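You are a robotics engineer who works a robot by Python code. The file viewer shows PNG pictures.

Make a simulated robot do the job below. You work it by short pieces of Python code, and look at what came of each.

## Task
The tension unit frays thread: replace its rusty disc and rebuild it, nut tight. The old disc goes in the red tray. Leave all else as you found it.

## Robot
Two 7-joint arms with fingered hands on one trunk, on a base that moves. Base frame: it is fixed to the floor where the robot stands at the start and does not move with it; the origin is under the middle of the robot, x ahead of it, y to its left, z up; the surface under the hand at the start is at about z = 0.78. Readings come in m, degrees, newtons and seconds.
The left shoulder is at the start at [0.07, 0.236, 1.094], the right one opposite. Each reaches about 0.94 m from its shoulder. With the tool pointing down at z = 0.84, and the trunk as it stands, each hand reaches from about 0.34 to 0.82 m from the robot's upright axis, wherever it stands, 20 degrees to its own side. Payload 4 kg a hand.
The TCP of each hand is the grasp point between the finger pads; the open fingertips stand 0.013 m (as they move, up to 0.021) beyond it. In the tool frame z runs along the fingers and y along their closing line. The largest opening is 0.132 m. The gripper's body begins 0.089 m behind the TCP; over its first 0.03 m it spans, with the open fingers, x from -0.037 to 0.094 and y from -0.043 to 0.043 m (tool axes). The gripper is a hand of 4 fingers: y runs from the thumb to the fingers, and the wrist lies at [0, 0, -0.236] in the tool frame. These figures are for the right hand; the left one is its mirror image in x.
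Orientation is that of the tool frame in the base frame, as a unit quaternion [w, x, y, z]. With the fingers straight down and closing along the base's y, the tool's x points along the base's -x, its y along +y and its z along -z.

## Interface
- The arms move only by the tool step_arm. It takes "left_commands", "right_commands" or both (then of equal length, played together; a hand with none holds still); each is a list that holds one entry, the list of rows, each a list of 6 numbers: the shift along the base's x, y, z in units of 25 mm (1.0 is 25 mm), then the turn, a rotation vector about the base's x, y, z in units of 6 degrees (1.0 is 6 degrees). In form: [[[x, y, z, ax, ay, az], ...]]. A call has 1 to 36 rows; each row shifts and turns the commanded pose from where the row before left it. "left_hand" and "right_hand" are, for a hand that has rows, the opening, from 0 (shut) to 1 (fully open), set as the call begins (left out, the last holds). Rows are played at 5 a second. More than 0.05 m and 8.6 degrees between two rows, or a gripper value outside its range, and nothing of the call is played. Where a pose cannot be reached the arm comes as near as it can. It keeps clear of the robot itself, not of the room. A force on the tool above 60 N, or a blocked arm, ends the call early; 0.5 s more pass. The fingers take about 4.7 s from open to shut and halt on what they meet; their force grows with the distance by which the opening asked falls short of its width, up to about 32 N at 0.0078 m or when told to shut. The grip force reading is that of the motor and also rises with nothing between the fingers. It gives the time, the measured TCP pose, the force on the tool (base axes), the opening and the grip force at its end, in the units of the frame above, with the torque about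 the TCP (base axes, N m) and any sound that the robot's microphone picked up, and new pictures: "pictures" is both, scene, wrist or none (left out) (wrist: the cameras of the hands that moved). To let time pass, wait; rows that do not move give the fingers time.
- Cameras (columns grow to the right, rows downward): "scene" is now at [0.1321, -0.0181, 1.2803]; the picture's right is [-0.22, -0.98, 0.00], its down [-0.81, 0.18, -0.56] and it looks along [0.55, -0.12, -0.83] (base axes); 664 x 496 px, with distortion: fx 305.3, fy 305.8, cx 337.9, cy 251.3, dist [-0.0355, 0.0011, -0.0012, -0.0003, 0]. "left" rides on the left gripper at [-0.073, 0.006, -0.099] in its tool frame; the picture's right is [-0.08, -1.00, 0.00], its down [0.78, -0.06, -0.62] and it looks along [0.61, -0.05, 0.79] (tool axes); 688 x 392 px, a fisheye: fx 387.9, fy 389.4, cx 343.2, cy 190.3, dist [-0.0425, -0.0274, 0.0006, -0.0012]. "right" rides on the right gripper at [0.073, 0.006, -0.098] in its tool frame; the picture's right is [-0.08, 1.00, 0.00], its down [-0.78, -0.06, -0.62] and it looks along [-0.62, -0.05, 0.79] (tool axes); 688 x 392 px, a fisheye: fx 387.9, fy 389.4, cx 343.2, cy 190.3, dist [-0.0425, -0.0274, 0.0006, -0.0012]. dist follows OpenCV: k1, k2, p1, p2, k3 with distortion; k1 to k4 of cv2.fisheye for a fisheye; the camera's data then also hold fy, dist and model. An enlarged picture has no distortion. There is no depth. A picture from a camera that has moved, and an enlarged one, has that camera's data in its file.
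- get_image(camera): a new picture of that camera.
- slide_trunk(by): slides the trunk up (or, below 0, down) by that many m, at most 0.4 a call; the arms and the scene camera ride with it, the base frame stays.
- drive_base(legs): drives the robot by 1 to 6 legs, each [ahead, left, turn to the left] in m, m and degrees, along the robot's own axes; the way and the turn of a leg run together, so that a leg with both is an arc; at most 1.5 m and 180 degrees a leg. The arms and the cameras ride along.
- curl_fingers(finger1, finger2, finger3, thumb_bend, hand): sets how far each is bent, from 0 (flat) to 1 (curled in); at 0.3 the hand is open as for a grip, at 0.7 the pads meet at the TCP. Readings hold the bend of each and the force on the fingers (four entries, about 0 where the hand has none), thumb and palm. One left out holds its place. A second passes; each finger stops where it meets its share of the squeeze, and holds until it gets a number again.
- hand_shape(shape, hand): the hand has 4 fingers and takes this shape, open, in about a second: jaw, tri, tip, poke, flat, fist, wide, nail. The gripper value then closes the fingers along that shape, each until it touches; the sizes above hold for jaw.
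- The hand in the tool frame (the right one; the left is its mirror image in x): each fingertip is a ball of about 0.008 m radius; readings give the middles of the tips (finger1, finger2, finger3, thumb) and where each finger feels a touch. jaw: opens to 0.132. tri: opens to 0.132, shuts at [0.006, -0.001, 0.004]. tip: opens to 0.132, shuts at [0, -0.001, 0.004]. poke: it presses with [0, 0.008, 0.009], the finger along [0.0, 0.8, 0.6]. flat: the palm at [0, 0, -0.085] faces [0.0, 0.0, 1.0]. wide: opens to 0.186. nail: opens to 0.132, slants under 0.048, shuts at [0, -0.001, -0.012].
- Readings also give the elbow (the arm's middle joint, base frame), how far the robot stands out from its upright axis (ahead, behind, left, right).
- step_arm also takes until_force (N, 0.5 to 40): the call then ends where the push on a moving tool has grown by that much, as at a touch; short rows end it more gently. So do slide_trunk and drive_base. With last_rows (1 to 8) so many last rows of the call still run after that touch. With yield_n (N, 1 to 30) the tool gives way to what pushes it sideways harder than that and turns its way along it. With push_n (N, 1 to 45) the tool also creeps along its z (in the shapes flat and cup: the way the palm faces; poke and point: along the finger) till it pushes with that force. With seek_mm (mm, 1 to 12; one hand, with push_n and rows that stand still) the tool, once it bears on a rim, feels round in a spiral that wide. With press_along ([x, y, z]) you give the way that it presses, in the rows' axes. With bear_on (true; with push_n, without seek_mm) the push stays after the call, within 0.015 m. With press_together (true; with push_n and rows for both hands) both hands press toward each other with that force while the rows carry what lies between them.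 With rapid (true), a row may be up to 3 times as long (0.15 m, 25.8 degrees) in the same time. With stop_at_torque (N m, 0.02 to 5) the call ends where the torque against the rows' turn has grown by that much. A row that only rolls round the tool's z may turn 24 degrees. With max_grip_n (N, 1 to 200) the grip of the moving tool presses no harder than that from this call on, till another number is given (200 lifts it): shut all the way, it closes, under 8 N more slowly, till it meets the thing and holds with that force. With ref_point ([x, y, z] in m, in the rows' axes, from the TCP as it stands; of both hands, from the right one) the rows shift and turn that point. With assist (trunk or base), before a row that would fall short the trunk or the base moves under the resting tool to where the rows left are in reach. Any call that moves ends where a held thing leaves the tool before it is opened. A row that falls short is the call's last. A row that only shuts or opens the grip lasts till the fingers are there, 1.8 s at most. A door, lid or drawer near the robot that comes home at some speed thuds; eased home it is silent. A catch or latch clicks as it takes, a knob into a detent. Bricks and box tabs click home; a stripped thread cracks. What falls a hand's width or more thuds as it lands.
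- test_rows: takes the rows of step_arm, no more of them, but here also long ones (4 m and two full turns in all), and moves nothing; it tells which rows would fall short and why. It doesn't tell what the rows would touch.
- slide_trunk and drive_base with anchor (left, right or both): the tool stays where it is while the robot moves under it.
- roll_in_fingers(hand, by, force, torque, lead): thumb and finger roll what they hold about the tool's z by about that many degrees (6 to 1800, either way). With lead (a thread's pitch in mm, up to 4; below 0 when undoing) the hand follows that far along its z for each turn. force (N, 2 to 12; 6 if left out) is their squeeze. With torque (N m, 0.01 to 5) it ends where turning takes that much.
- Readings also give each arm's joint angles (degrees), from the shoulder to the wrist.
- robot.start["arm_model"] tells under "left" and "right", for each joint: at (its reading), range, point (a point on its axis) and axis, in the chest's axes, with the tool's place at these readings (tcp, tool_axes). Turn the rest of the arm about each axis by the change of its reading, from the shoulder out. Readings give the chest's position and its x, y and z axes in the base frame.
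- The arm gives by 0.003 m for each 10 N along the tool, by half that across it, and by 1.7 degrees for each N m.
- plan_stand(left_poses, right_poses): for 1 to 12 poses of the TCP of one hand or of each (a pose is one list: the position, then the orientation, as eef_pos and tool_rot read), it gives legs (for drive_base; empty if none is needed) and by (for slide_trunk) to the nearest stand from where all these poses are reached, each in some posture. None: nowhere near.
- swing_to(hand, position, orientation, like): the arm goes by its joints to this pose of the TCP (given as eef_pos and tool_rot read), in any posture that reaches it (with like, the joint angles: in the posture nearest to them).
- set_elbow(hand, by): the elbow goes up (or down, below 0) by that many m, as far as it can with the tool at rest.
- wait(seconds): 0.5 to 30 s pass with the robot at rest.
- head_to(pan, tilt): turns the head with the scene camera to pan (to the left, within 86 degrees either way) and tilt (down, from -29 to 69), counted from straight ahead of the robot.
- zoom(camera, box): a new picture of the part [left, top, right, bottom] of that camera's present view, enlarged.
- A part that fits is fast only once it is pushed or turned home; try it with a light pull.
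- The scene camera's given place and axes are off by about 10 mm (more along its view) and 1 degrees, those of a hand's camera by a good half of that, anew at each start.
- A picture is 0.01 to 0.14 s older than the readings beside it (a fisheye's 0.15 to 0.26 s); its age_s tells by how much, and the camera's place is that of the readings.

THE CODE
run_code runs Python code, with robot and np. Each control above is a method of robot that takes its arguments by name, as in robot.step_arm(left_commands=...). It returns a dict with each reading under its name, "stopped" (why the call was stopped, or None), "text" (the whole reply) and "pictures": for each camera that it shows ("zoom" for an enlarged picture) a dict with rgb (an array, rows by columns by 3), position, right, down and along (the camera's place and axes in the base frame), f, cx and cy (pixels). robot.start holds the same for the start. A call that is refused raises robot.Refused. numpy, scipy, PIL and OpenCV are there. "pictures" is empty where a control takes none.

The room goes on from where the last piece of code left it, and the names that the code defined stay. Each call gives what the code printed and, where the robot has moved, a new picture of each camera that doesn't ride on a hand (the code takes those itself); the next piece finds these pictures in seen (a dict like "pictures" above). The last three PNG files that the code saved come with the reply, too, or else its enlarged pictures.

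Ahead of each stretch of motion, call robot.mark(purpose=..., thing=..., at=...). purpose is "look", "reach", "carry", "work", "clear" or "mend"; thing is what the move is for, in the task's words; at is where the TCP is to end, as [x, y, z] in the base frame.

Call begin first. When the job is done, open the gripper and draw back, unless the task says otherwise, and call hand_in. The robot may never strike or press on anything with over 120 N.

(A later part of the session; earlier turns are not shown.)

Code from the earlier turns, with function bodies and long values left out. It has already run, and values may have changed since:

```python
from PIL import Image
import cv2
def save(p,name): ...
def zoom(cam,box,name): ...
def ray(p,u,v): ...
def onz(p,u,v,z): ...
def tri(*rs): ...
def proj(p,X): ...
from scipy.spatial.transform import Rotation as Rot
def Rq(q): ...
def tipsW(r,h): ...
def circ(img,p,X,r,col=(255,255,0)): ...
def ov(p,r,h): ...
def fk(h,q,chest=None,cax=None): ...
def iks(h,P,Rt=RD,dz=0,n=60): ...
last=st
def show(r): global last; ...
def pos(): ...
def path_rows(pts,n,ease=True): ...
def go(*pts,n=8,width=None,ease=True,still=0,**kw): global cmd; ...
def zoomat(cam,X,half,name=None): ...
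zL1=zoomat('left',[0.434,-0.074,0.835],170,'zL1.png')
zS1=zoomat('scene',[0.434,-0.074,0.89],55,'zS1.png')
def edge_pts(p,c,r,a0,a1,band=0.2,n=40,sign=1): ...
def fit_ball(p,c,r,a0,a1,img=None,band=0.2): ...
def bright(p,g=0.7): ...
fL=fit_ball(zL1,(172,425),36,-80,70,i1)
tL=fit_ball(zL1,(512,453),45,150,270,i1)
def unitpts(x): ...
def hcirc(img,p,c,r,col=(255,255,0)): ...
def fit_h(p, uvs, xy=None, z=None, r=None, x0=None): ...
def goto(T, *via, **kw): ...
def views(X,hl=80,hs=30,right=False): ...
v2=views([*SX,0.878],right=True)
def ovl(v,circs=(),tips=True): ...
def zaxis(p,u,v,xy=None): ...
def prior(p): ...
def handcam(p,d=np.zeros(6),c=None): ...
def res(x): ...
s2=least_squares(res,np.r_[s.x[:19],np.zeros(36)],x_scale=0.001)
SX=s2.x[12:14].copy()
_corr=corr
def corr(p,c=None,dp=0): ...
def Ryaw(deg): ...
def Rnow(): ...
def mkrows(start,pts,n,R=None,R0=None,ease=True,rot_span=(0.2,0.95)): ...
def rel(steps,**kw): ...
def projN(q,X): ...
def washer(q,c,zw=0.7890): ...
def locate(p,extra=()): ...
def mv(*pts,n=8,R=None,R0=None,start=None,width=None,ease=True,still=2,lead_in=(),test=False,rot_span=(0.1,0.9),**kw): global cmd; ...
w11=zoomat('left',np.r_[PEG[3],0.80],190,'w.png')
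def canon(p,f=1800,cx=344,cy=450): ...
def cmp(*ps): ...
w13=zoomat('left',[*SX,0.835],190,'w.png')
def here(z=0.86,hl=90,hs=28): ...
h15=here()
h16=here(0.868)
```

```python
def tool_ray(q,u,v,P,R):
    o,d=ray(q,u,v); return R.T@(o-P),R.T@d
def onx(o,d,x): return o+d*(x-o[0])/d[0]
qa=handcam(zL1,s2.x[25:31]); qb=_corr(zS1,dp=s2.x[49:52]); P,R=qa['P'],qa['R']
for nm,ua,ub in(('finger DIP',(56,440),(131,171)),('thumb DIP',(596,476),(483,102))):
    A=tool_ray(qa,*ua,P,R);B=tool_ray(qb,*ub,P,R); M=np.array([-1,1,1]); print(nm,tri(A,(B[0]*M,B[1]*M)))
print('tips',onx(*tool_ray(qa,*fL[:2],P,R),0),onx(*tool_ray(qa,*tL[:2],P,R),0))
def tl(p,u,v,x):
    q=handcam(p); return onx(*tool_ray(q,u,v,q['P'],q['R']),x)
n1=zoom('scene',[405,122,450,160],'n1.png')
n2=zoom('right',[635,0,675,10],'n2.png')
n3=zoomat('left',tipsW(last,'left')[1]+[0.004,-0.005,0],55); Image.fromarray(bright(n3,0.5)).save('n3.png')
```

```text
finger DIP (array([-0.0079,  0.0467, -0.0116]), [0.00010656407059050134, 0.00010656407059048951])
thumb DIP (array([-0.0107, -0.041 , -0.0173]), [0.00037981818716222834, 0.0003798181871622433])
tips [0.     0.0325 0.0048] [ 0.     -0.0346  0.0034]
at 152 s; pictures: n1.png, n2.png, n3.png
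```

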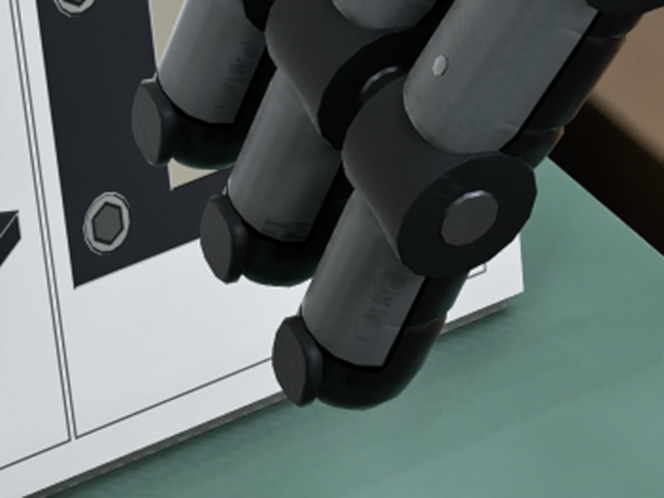

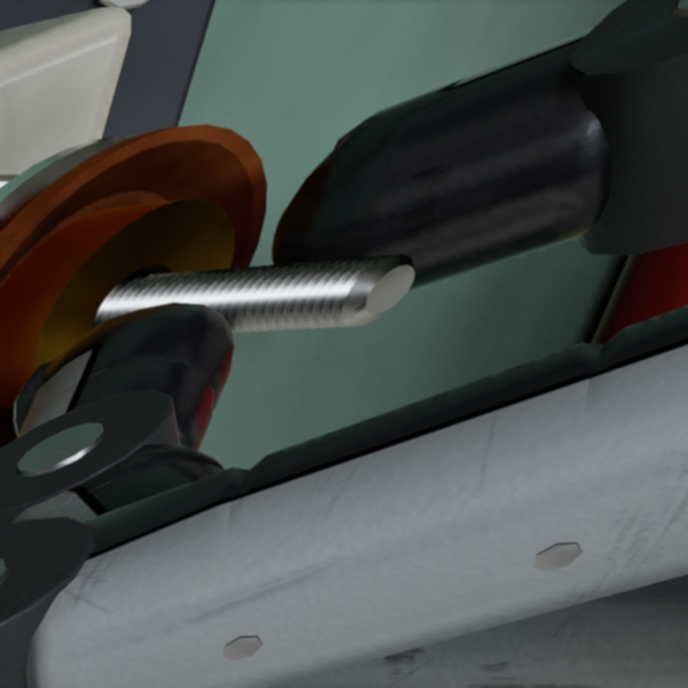

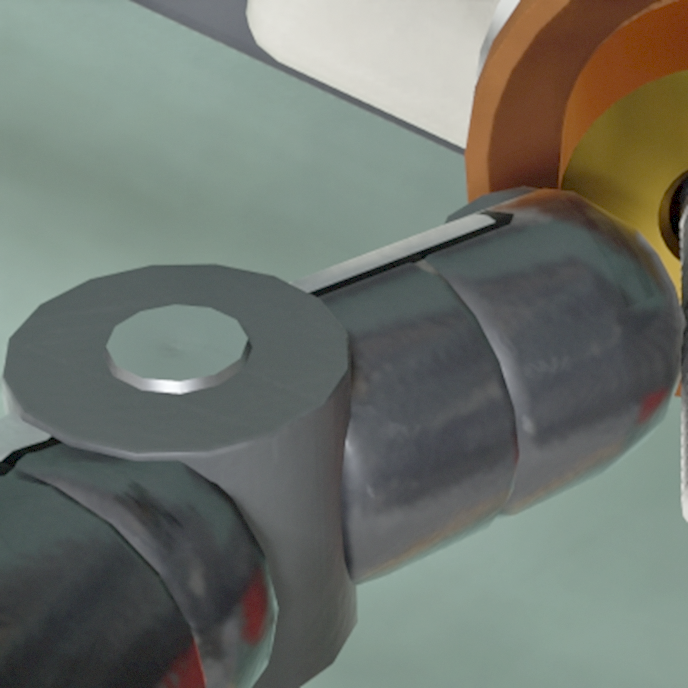

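```python
n1=dict(n1); n1['cam']='scene'; q=corr(n1); P=np.array(last['right_eef_pos']);R=Rq(last['right_tool_rot'])
im=bright(n1,0.5); fb=fit_ball(n1,(362,335),75,5,115,im,0.15); print(fb)
f=lambda u,v,x: onx(*tool_ray(q,u,v,P,R),x)*1000
# choose the local x so that ball and joint cap agree with the link length
c0=f(fb[0],fb[1],0.023); dip=f(469,216,0.023+0.0079); print('ball',c0,'r',np.sin(fb[2])*np.linalg.norm(P+R@c0/1000-q['position']),'dip',dip,np.linalg.norm((c0-dip)[1:]))
e=(c0-dip)[1:];e/=np.linalg.norm(e); bk=np.array([e[1],-e[0]]); print('link',np.degrees(np.arctan2(e[1],-e[0])))
for uv,x in (((290,361),0),((308,368),0),((272,355),0),((323,365),0),((301,404),0.005),((283,324),-0.005),((301,404),-0.005),((283,324),0.005)):
    d=(f(*uv,0.023+x)-c0)[1:]; print(uv,x,'along',(d@e).round(1),'back',(d@bk).round(1))
for ax_,col in ((np.array([1,0,0]),(255,0,0)),(np.r_[0,e],(0,255,0)),(np.r_[0,bk],(0,0,255))):
    cv2.line(im,tuple(proj(q,P+R@c0/1000).astype(int).tolist()),tuple(proj(q,P+R@(c0+10*ax_)/1000).astype(int).tolist()),col,1)
Image.fromarray(im[170:440,180:540]).resize((1080,810),Image.LANCZOS).save('n1.png')
Image.fromarray(bright(v2[1],0.45)[100:380,0:664]).resize((1328,560),Image.LANCZOS).save('n2.png')
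Image.fromarray(bright(h15[3][1],0.5)[80:450,150:520]).resize((925,925),Image.LANCZOS).save('n3.png')
for nm,p,uf,ut in (('w13',w13,(135,364),(500,391)),('w11',w11,(195,379),(488,402))):
    print(nm,tl(p,*uf,-0.0079),tl(p,*ut,-0.0107),p['r']['left_fingertips'][1],p['r']['left_fingertips'][3])
```

```text
[358.1031 335.3167   0.0163]
ball [23.     74.6202  5.4915] r 0.008168803108549474 dip [ 30.9     70.5111 -15.6415] 21.52871836819507
link 101.00346970775134
(290, 361) 0 along 3.7 back 7.3
(308, 368) 0 along 4.6 back 4.5
(272, 355) 0 along 2.9 back 10.1
(323, 365) 0 along 4.2 back 2.7
(301, 404) 0.005 along 5.9 back 7.0
(283, 324) -0.005 along 2.3 back 6.7
(301, 404) -0.005 along 13.4 back -1.0
(283, 324) 0.005 along -4.9 back 14.5
w13 [-0.0079  0.0378 -0.0103] [-0.0107 -0.0307 -0.0163] [-0.0004, 0.0216, 0.0054] [0.0006, -0.023, 0.0036]
w11 [-0.0079  0.0315 -0.0093] [-0.0107 -0.0238 -0.0153] [-0.0006, 0.0143, 0.0061] [0.0002, -0.0149, 0.0039]
at 152 s; pictures: n1.png, n2.png, n3.png
```

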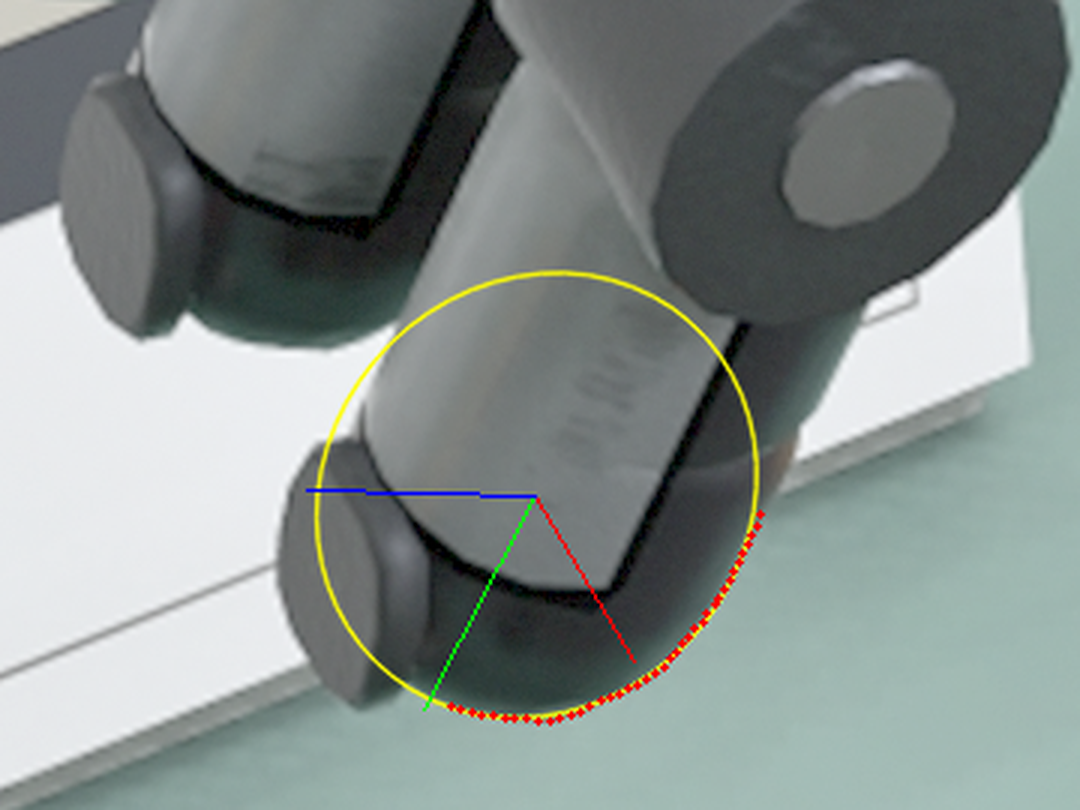

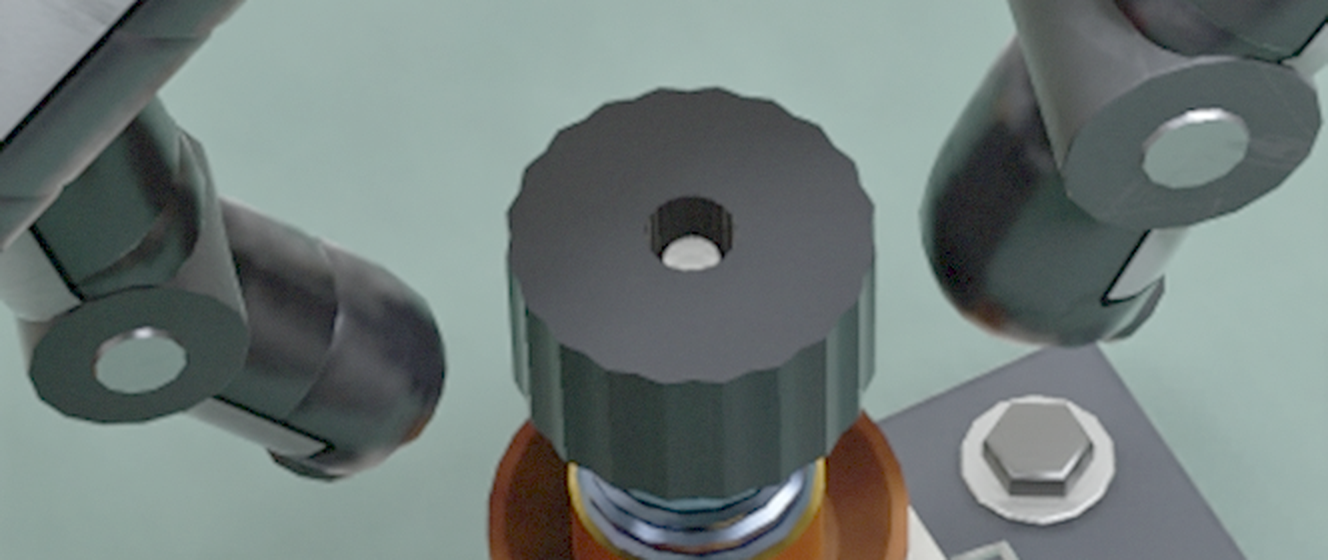

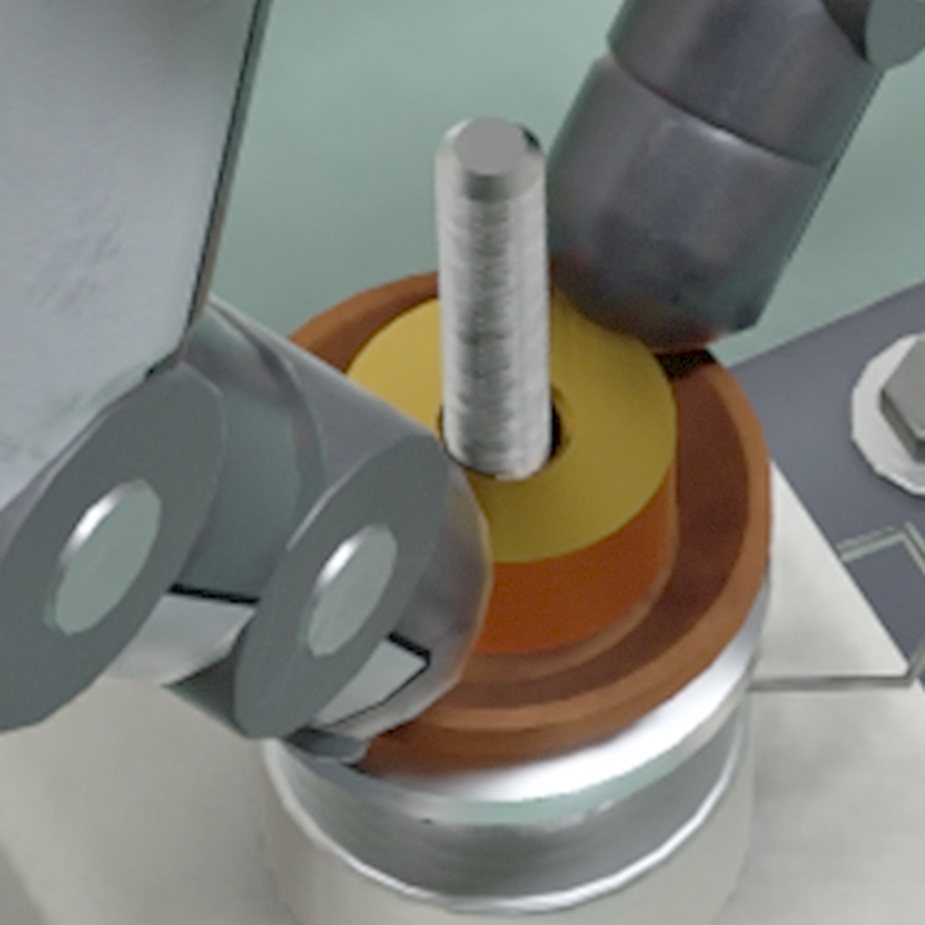

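```python
RT=lambda yaw,al=-3.2: Ryaw(yaw)@Rot.from_euler('x',al,degrees=True).as_matrix()
Rs=RT(220); q=h16[2]
G=np.r_[SX,0.8573]-Rs@np.array([0,0.0005,0.0045]); print(G)
robot.mark(purpose='mend',thing='brass sleeve (grip anew)',at=[float(x) for x in G])
mv(G+[0,0,0.0015],start=q['P'],R=Rs,R0=Ryaw(220),n=5,lead_in=[(0,0,0)],width=0.026)
def balls(v,d):
    q=handcam(v,d); im=bright(v); out=[]
    for i,r,a0,a1 in((1,0.0078,-60,65),(3,0.0092,140,255)):
        X=q['P']+q['R']@np.array(v['r']['left_fingertips'][i]); c=proj(q,X); rp=r*v['f']/np.linalg.norm(X-q['position'])*1.02
        fb=fit_ball(q,c,rp,a0,a1,im,0.17); T=onx(*tool_ray(q,fb[0],fb[1],q['P'],q['R']),0); W=q['P']+q['R']@T
        print('ball',i,'tool',T,'world',W,'r',round(np.sin(fb[2])*np.linalg.norm(W-q['position']),4)); out.append(W)
    Image.fromarray(im).save('vL.png'); return out
h17=here(0.858,hl=110); balls(h17[3][0],h17[1])
zR2=zoom('right',[615,0,675,14],'zR.png')
```

```text
[ 0.4256 -0.0763  0.8618]
time: 154.8
left_eef_pos: [0.4257, -0.0762, 0.8626]
left_tool_rot: [0.024, 0.939, 0.343, 0.009]
left_wrist_force: [0.1, 0.5, 0.6]
left_mean force: [0.15, -0.33, -0.15]
left_wrist_torque: [0.02, -0.03, -0.04]
left_opening: 0.0241
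left_grip_force: 0.0
left_shape: tip
left_bend: [0.02, 0.62, 0.03, 0.63]
left_finger forces: [0.0, 0.0, 0.0, 0.0, 0.1, 0.0]
left_fingertips: [[-0.0226, 0.1006, -0.0111], [-0.0001, 0.0216, 0.0061], [0.023, 0.1003, -0.01], [-0.0008, -0.0222, 0.0041]]
left_joint angles: [120.8, 1.0, -107.4, 105.3, -63.6, 22.7, 146.1]
left_elbow: [0.3737, 0.2115, 1.263]
left joints allow a turn about the tool's z of: [250.0, -30.0]
trunk travel left (down, up): [-0.572, 0.368]
chest position: [0.0025, -0.0015, 1.0933]
stopped None aim [ 0.4256 -0.0763  0.8633]
n 3 cost 1.6 P [ 0.4252 -0.0767  0.8628] d [-0.0008 -0.0002 -0.0001 -0.0002  0.0004  0.0008] z axis [ 0.0332 -0.04   -0.9986]
stud in tool mm [0.56 0.73 0.04] world [ 0.9 -0.2]
ball 1 tool [0.     0.0222 0.0053] world [ 0.4397 -0.0939  0.8586] r 0.0091
ball 3 tool [ 0.     -0.0243  0.0035] world [ 0.4096 -0.0583  0.858 ] r 0.0115
at 155 s; pictures: scene, vS.png, vL.png, zR.png
```

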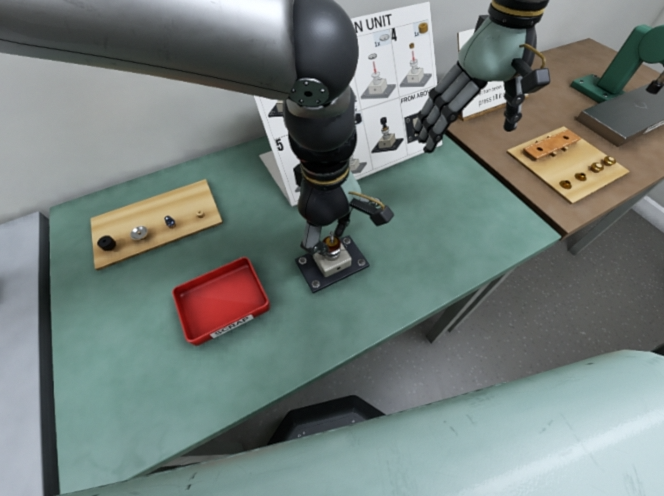

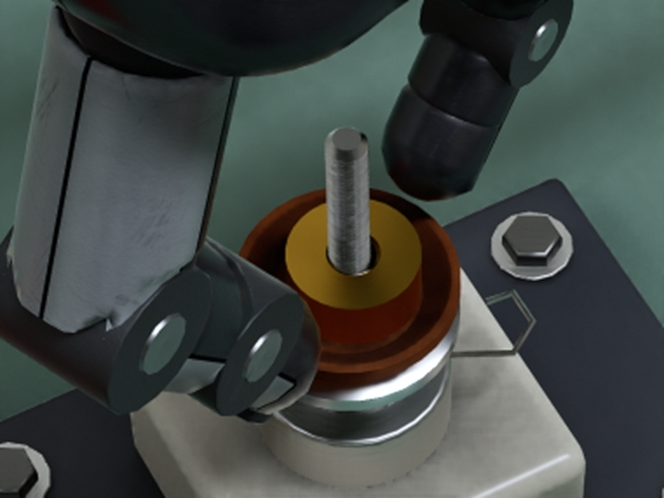

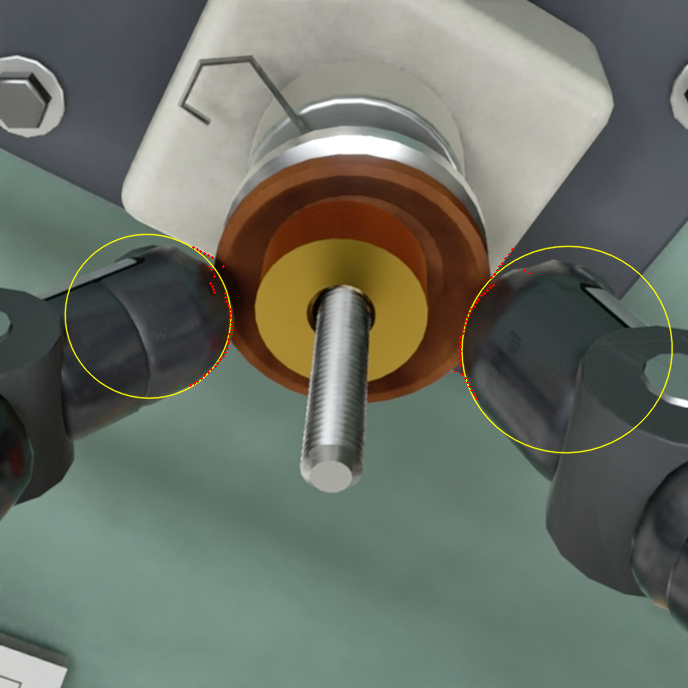

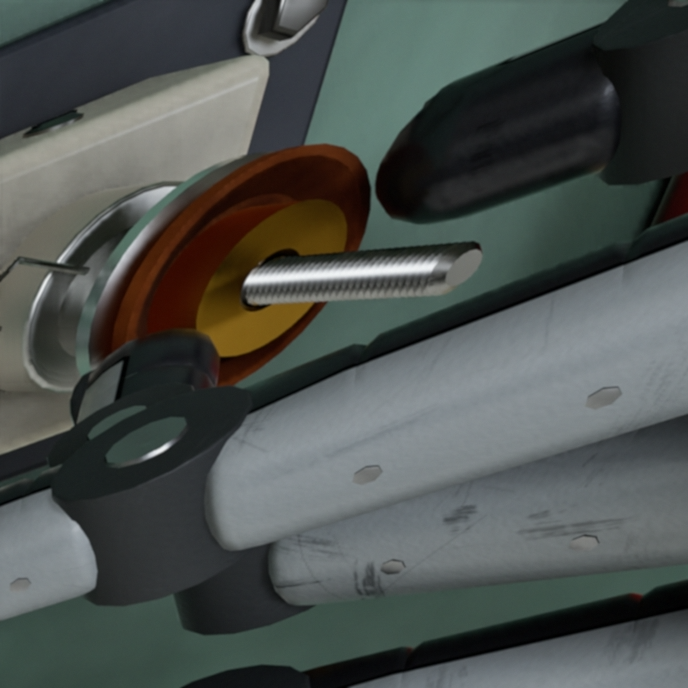

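```python
rel([(0.3,0.3,-0.8),(0,0,0),(0,0,0),(0,0,0),(0,0,0),(0,0,0)],width=0,max_grip_n=3)
h18=here(0.858)
zR2=zoom('right',[615,0,675,14],'zR.png')
```

```text
time: 156.9
left_eef_pos: [0.4262, -0.076, 0.8626]
left_tool_rot: [0.024, 0.939, 0.344, 0.009]
left_wrist_force: [0.3, 0.1, 2.1]
left_mean force: [0.36, -0.55, 1.87]
left_wrist_torque: [-0.02, 0.04, -0.02]
left_opening: 0.0116
left_grip_force: 3.0
left_shape: tip
left_bend: [0.07, 0.66, 0.13, 0.67]
left_finger forces: [0.1, 3.3, 0.0, 0.0, 3.1, 0.0]
left_fingertips: [[-0.0222, 0.0958, -0.0071], [0.0012, 0.014, 0.0046], [0.0233, 0.0913, -0.0042], [0.0002, -0.0145, 0.004]]
left_touch: [-, [0.0005, 0.0084, 0.0097], -, [-0.0003, -0.0104, 0.0085]]
left_joint angles: [120.7, 1.0, -107.4, 105.3, -63.6, 22.7, 146.0]
left_elbow: [0.3715, 0.2094, 1.2637]
left joints allow a turn about the tool's z of: [250.0, -30.0]
trunk travel left (down, up): [-0.572, 0.368]
chest position: [0.0023, -0.0014, 1.0933]
stopped None
n 3 cost 0.9 P [ 0.4259 -0.0765  0.8629] d [-0.0005 -0.0002  0.0001 -0.0001  0.0003  0.0006] z axis [ 0.0335 -0.0399 -0.9986]
stud in tool mm [-0.12  0.45  0.02] world [ 0.2  -0.42]
at 157 s; pictures: scene, vL.png, vS.png, zR.png
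```

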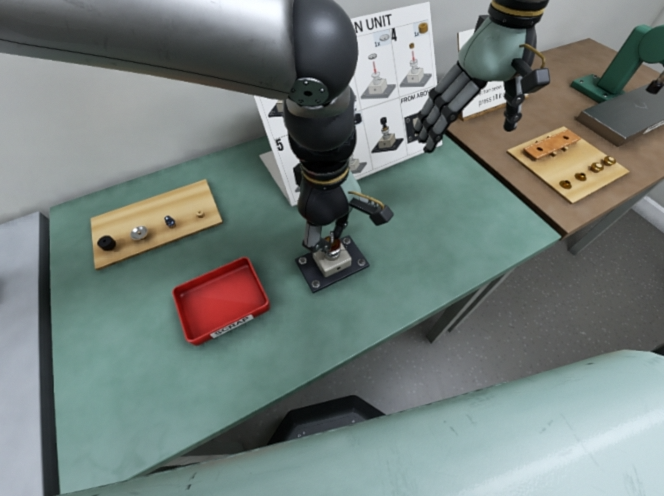

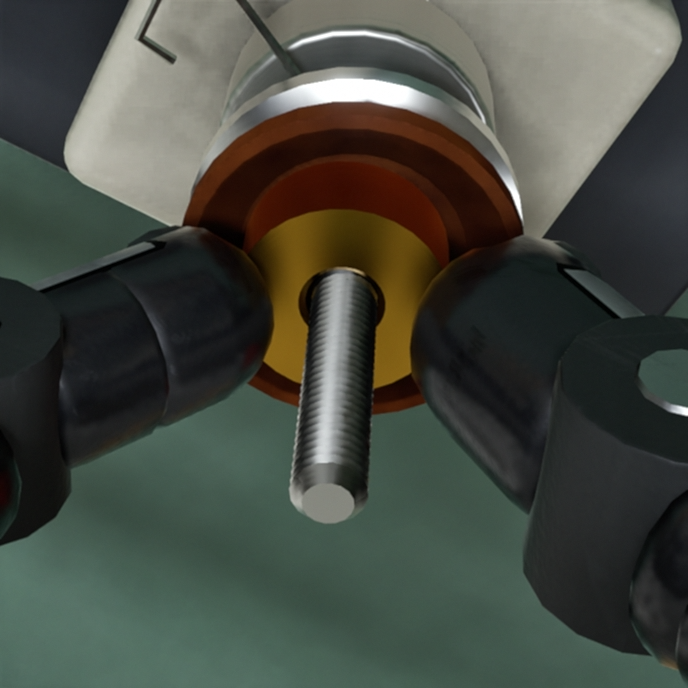

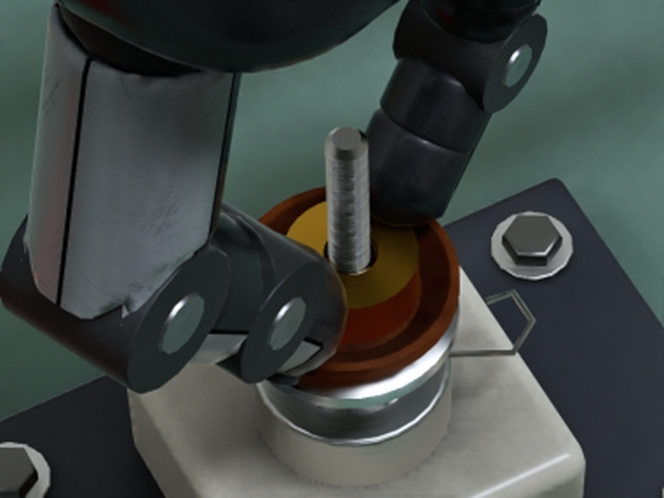

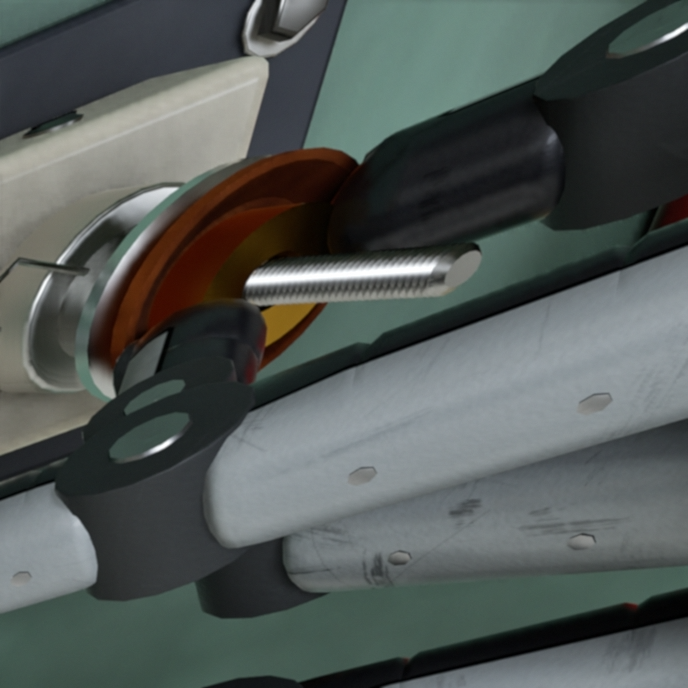

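```python
rel([(0,0,0)]*5,width=0.017,push_n=4)
print('----')
rel([(0,0,0)]*4,width=0,max_grip_n=3,push_n=5)
h19=here(0.858)
cmp(h18[3][0],h19[3][0])
zR2=zoom('right',[615,0,675,14],'zR.png')
```

```text
time: 158.9
left_eef_pos: [0.4262, -0.076, 0.8621]
left_tool_rot: [0.024, 0.939, 0.343, 0.008]
left_wrist_force: [0.0, -0.4, 0.7]
left_mean force: [-0.08, -0.11, 0.9]
left_wrist_torque: [0.04, 0.03, 0.02]
left_opening: 0.0179
left_grip_force: 0.1
left_shape: tip
left_bend: [0.07, 0.65, 0.13, 0.65]
left_finger forces: [0.1, 0.0, 0.1, 0.0, 0.4, 0.1]
left_fingertips: [[-0.0222, 0.0958, -0.0071], [0.0004, 0.0174, 0.0048], [0.0236, 0.0923, -0.0034], [0.0004, -0.0191, 0.0039]]
left_touch: [-, -, -, [0.0002, -0.0171, 0.0135]]
left_joint angles: [120.7, 1.0, -107.5, 105.2, -63.6, 22.6, 146.0]
left_elbow: [0.3739, 0.2132, 1.2621]
left joints allow a turn about the tool's z of: [250.0, -30.0]
trunk travel left (down, up): [-0.572, 0.368]
chest position: [0.0024, -0.0014, 1.0933]
stopped None
----
time: 160.3
left_eef_pos: [0.4263, -0.0772, 0.8619]
left_tool_rot: [0.024, 0.939, 0.343, 0.008]
left_wrist_force: [-0.3, -0.5, 4.5]
left_mean force: [-0.32, 0.08, 4.13]
left_wrist_torque: [0.03, 0.03, -0.02]
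left_opening: 0.0139
left_grip_force: 2.6
left_shape: tip
left_bend: [0.1, 0.65, 0.1, 0.66]
left_finger forces: [0.0, 3.6, 0.0, 0.0, 6.3, 0.0]
left_fingertips: [[-0.0225, 0.0943, -0.0045], [-0.0004, 0.0159, 0.0056], [0.0226, 0.095, -0.0052], [0.0003, -0.0155, 0.0025]]
left_touch: [-, [0.0017, 0.0157, 0.0144], -, [0.0004, -0.0145, 0.0106]]
left_joint angles: [120.6, 0.9, -107.5, 105.1, -63.7, 22.6, 145.9]
left_elbow: [0.3719, 0.2069, 1.2611]
left joints allow a turn about the tool's z of: [250.0, -30.0]
trunk travel left (down, up): [-0.572, 0.368]
chest position: [0.0021, -0.0014, 1.0933]
stopped None
n 3 cost 0.8 P [ 0.4263 -0.0767  0.8622] d [-0.0001  0.0004  0.      0.0001  0.0001  0.0008] z axis [ 0.0319 -0.0395 -0.9987]
stud in tool mm [-0.21  0.02  0.  ] world [-0.15 -0.15]
at 160 s; pictures: scene, vS.png, cmp.png, zR.png
```

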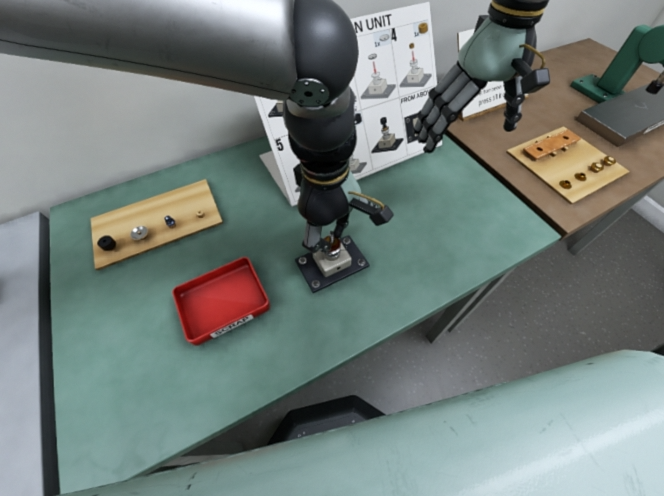

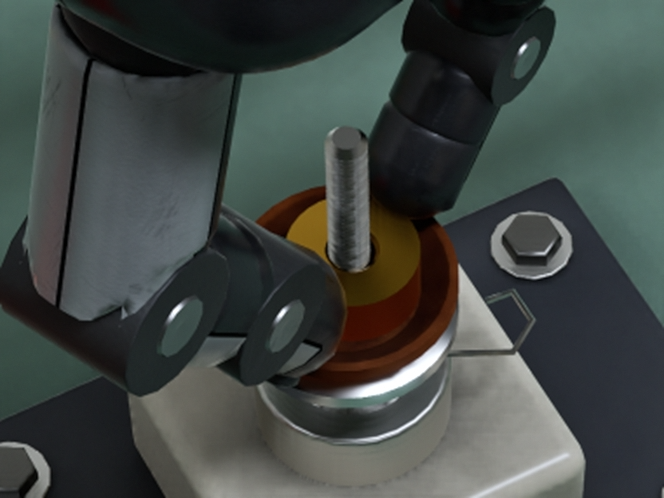

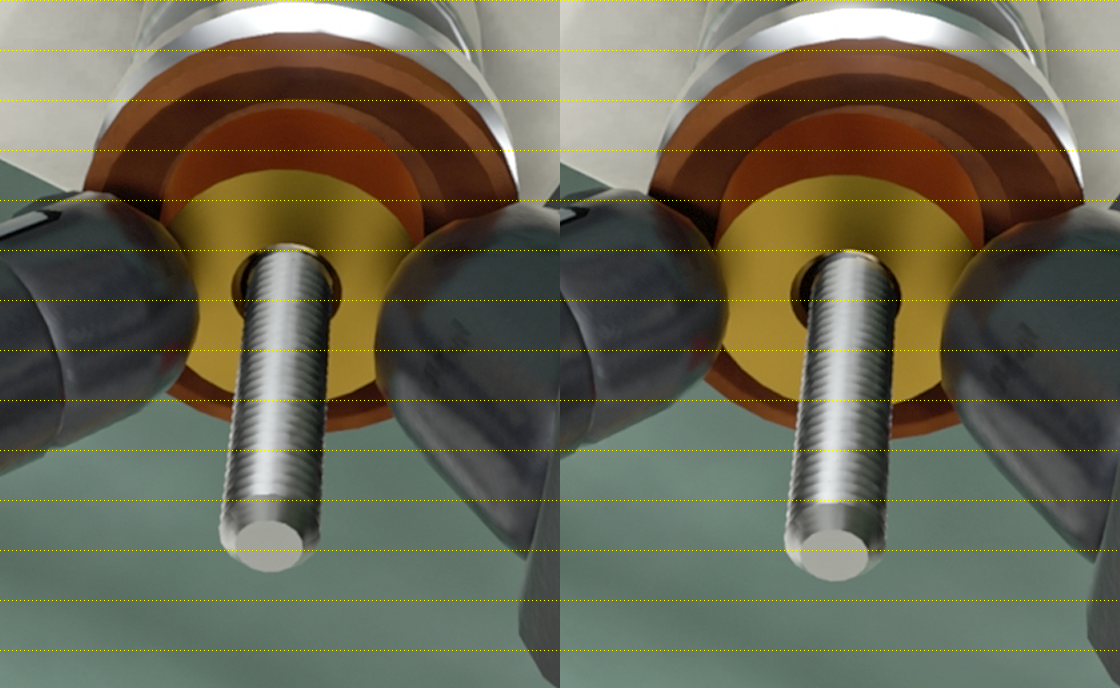

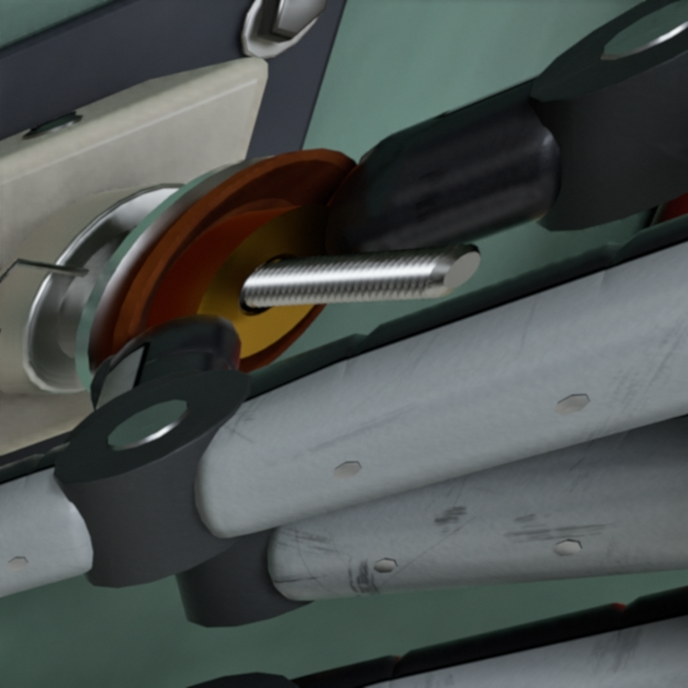

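```python
rel([(-0.2,0.25,1),(0,0,1),(0,0,1),(0,0,1.5),(0,0,2),(0,0,2.5),(0,0,1.5),(0,0,0),(0,0,0)])
h20=here(0.864)
cmp(h19[3][0],h20[3][0])
zR2=zoom('right',[615,0,675,14],'zR.png')
```

```text
time: 162.0
left_eef_pos: [0.4259, -0.0759, 0.8705]
left_tool_rot: [0.025, 0.939, 0.344, 0.009]
left_wrist_force: [-0.1, -1.2, -0.3]
left_wrist_torque: [-0.02, -0.03, -0.02]
left_opening: 0.0095
left_grip_force: 3.7
left_shape: tip
left_bend: [0.07, 0.69, 0.1, 0.67]
left_finger forces: [0.1, 0.8, 0.0, 0.0, 0.0, 0.0]
left_fingertips: [[-0.0234, 0.0958, -0.0057], [0.0003, 0.0101, 0.0044], [0.0226, 0.095, -0.0052], [-0.0003, -0.0125, 0.003]]
left_touch: [-, [-0.0003, 0.0032, 0.0044], -, -]
left_joint angles: [121.3, 1.3, -106.7, 105.2, -64.3, 23.4, 145.8]
left_elbow: [0.3713, 0.2145, 1.2681]
left joints allow a turn about the tool's z of: [260.0, -30.0]
trunk travel left (down, up): [-0.572, 0.368]
chest position: [0.0025, -0.0015, 1.0933]
stopped in row 8 (left hand): the held thing left the tool; the commanded pose is now the measured one
stopped stopped in row 8 (left hand): the held thing left the tool; the commanded pose is now the measured one
n 3 cost 0.8 P [ 0.426  -0.0765  0.87  ] d [-0.0002 -0.0004  0.0003 -0.0003  0.0001  0.0005] z axis [ 0.0329 -0.0402 -0.9987]
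stud in tool mm [-0.17  0.43  0.02] world [ 0.15 -0.44]
at 162 s; pictures: scene, vS.png, cmp.png, zR.png
```

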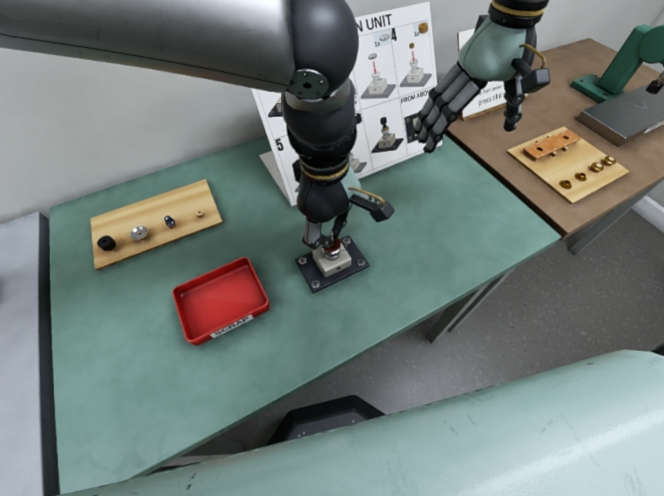

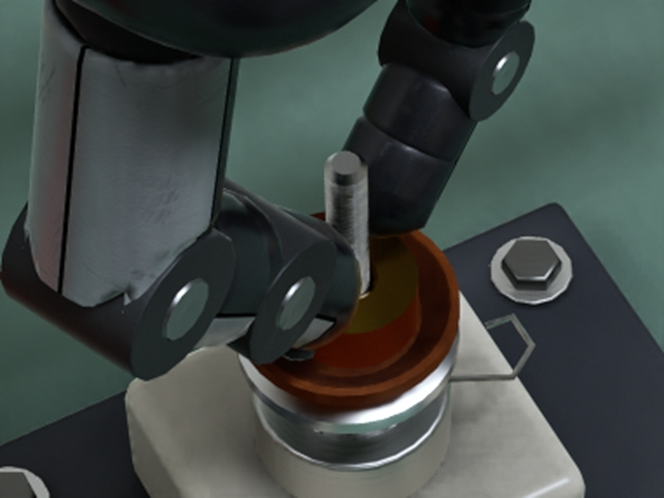

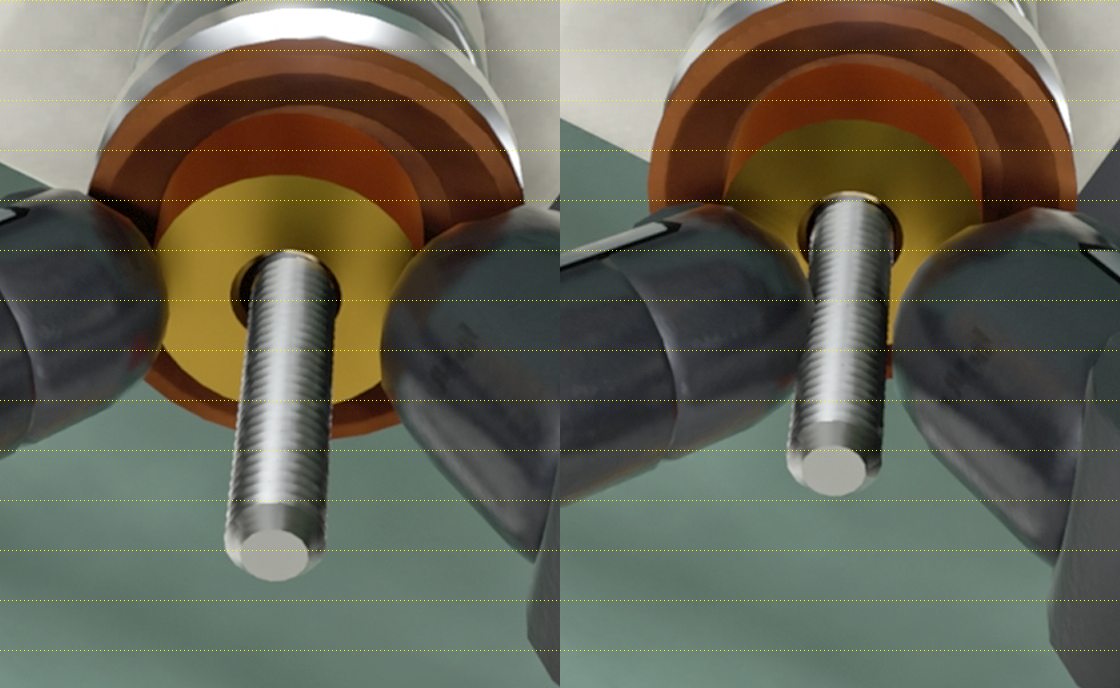

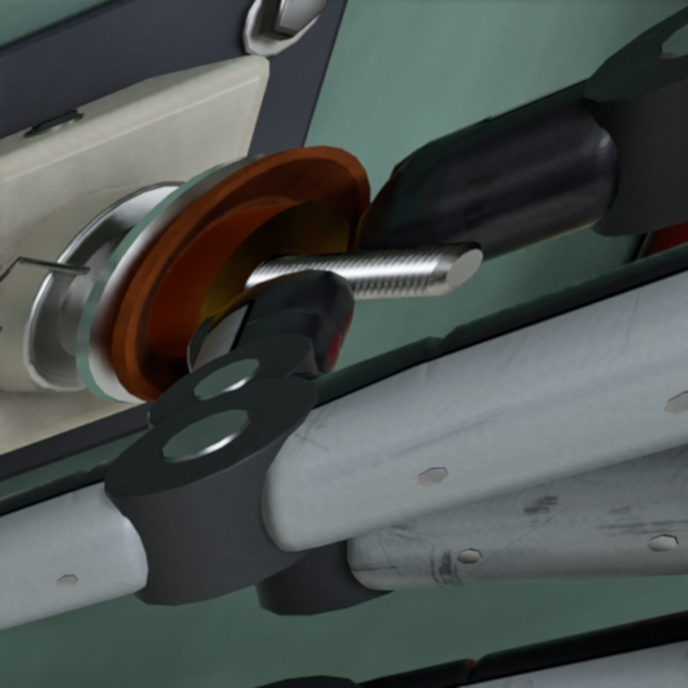

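```python
robot.mark(purpose='mend',thing='brass sleeve (grip deeper)',at=[0.4262,-0.0768,0.8598])
rel([(0,0,0),(0,0,0),(0,0,-0.5),(0,0,-1.5),(0.1,-0.1,-2.5),(0.1,-0.2,-2.5),(0,0,-2),(0,0,-1.5),(0,0,-1.2),(0,0,0),(0,0,0)],width=0.026)
h21=here(0.858)
zR2=zoom('right',[615,0,675,14],'zR.png')
```

```text
time: 165.2
left_eef_pos: [0.4268, -0.0779, 0.8594]
left_tool_rot: [0.024, 0.939, 0.344, 0.009]
left_wrist_force: [-0.5, 0.6, 1.2]
left_mean force: [-0.38, -0.03, 1.39]
left_wrist_torque: [0.01, 0.04, -0.01]
left_opening: 0.0254
left_grip_force: 0.0
left_shape: tip
left_bend: [0.02, 0.62, 0.03, 0.62]
left_finger forces: [0.1, 0.2, 0.1, 0.0, 0.9, 0.0]
left_fingertips: [[-0.0226, 0.1003, -0.0111], [-0.0002, 0.0213, 0.0045], [0.023, 0.0999, -0.0099], [0.0002, -0.0231, 0.0039]]
left_touch: [-, -, -, [-0.0009, -0.0175, 0.0105]]
left_joint angles: [120.1, 0.9, -107.4, 105.1, -63.9, 22.2, 145.9]
left_elbow: [0.3781, 0.2092, 1.2608]
left joints allow a turn about the tool's z of: [250.0, -30.0]
trunk travel left (down, up): [-0.572, 0.368]
chest position: [0.0024, -0.0014, 1.0933]
stopped None
n 3 cost 1.0 P [ 0.426  -0.077   0.8596] d [-0.0005  0.0002 -0.0001  0.0001  0.0003  0.0007] z axis [ 0.0326 -0.0395 -0.9987]
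stud in tool mm [ 0.19 -0.02 -0.  ] world [0.13 0.14]
at 166 s; pictures: scene, vL.png, vS.png, zR.png
```

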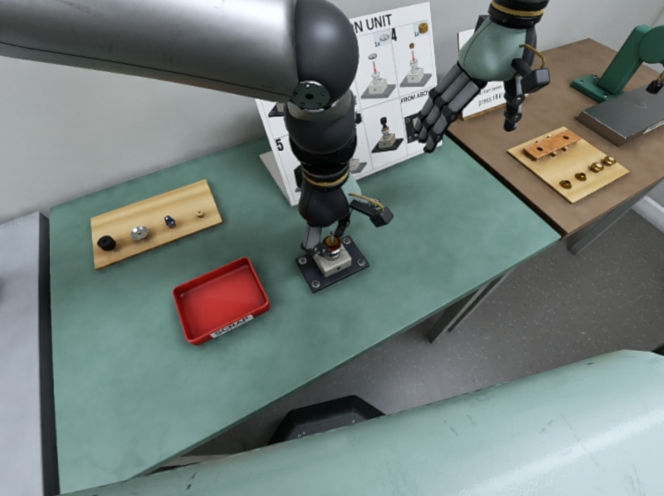

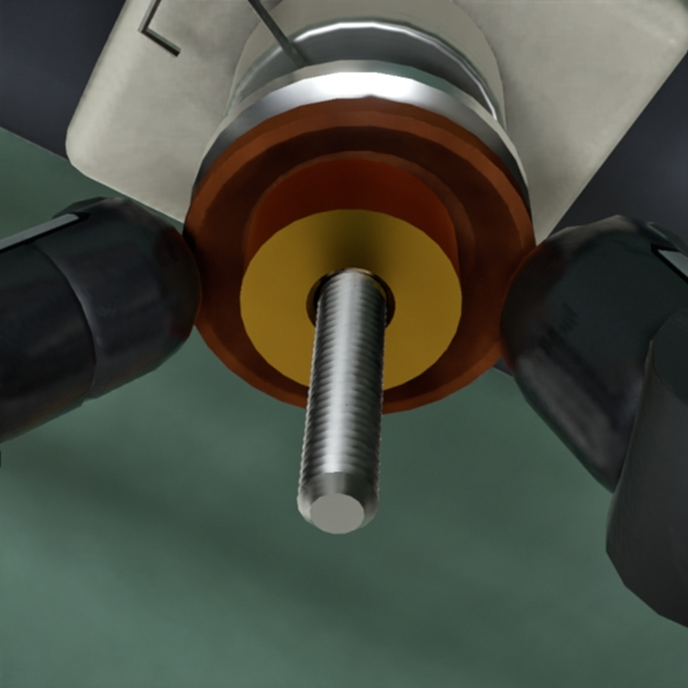

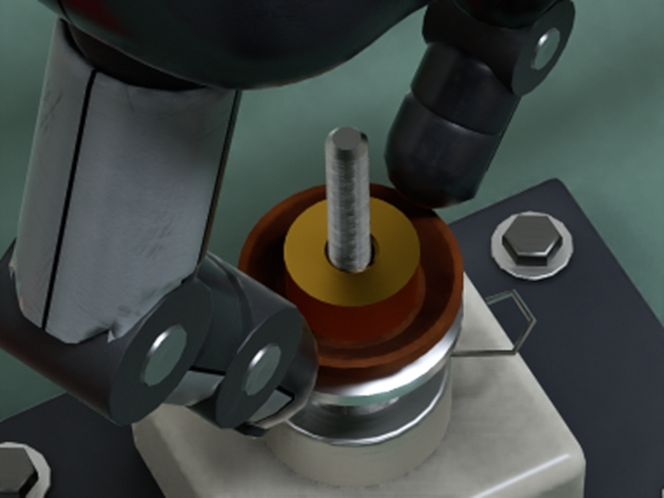

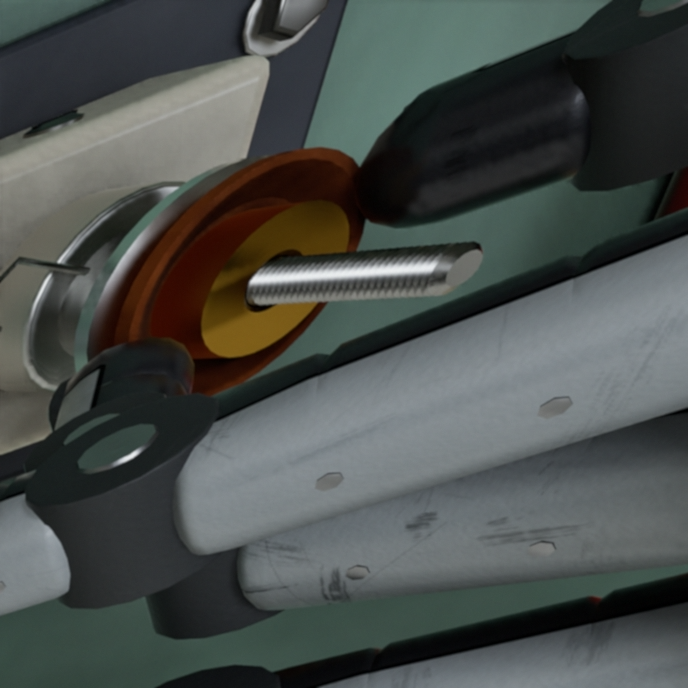

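```python
rel([(0,0,0),(0,0,-0.3),(0,0,-0.3),(0,0,0),(0,0,0),(0,0,0)],width=0.0165,max_grip_n=6)
h22=here(0.858)
cmp(h21[3][0],h22[3][0])
zR2=zoom('right',[615,0,675,14],'zR.png')
```

```text
time: 167.4
left_eef_pos: [0.4261, -0.0776, 0.8607]
left_tool_rot: [0.024, 0.939, 0.344, 0.009]
left_wrist_force: [1.5, -0.9, 4.4]
left_mean force: [1.32, -0.84, 5.34]
left_wrist_torque: [0.01, 0.01, 0.0]
left_opening: 0.0204
left_grip_force: 6.2
left_shape: tip
left_bend: [0.25, 0.66, 0.25, 0.64]
left_finger forces: [0.0, 4.4, 0.0, 0.0, 4.9, 0.1]
left_fingertips: [[-0.0227, 0.0785, 0.0028], [-0.0002, 0.0158, 0.0046], [0.0235, 0.08, 0.0026], [-0.0004, -0.0173, 0.002]]
left_touch: [-, [0.0026, 0.0144, 0.0127], -, [-0.0012, -0.0163, 0.0107]]
left_joint angles: [120.1, 0.9, -107.3, 105.1, -63.9, 22.1, 145.9]
left_elbow: [0.377, 0.2112, 1.2556]
left joints allow a turn about the tool's z of: [250.0, -30.0]
trunk travel left (down, up): [-0.572, 0.368]
chest position: [0.0023, -0.0015, 1.0933]
stopped None
n 3 cost 0.5 P [ 0.4263 -0.0774  0.8602] d [-0.0001  0.0002 -0.      0.0001  0.0002  0.0006] z axis [ 0.0343 -0.0397 -0.9986]
stud in tool mm [ 0.18 -0.55 -0.03] world [-0.21  0.54]
at 167 s; pictures: scene, vS.png, cmp.png, zR.png
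```

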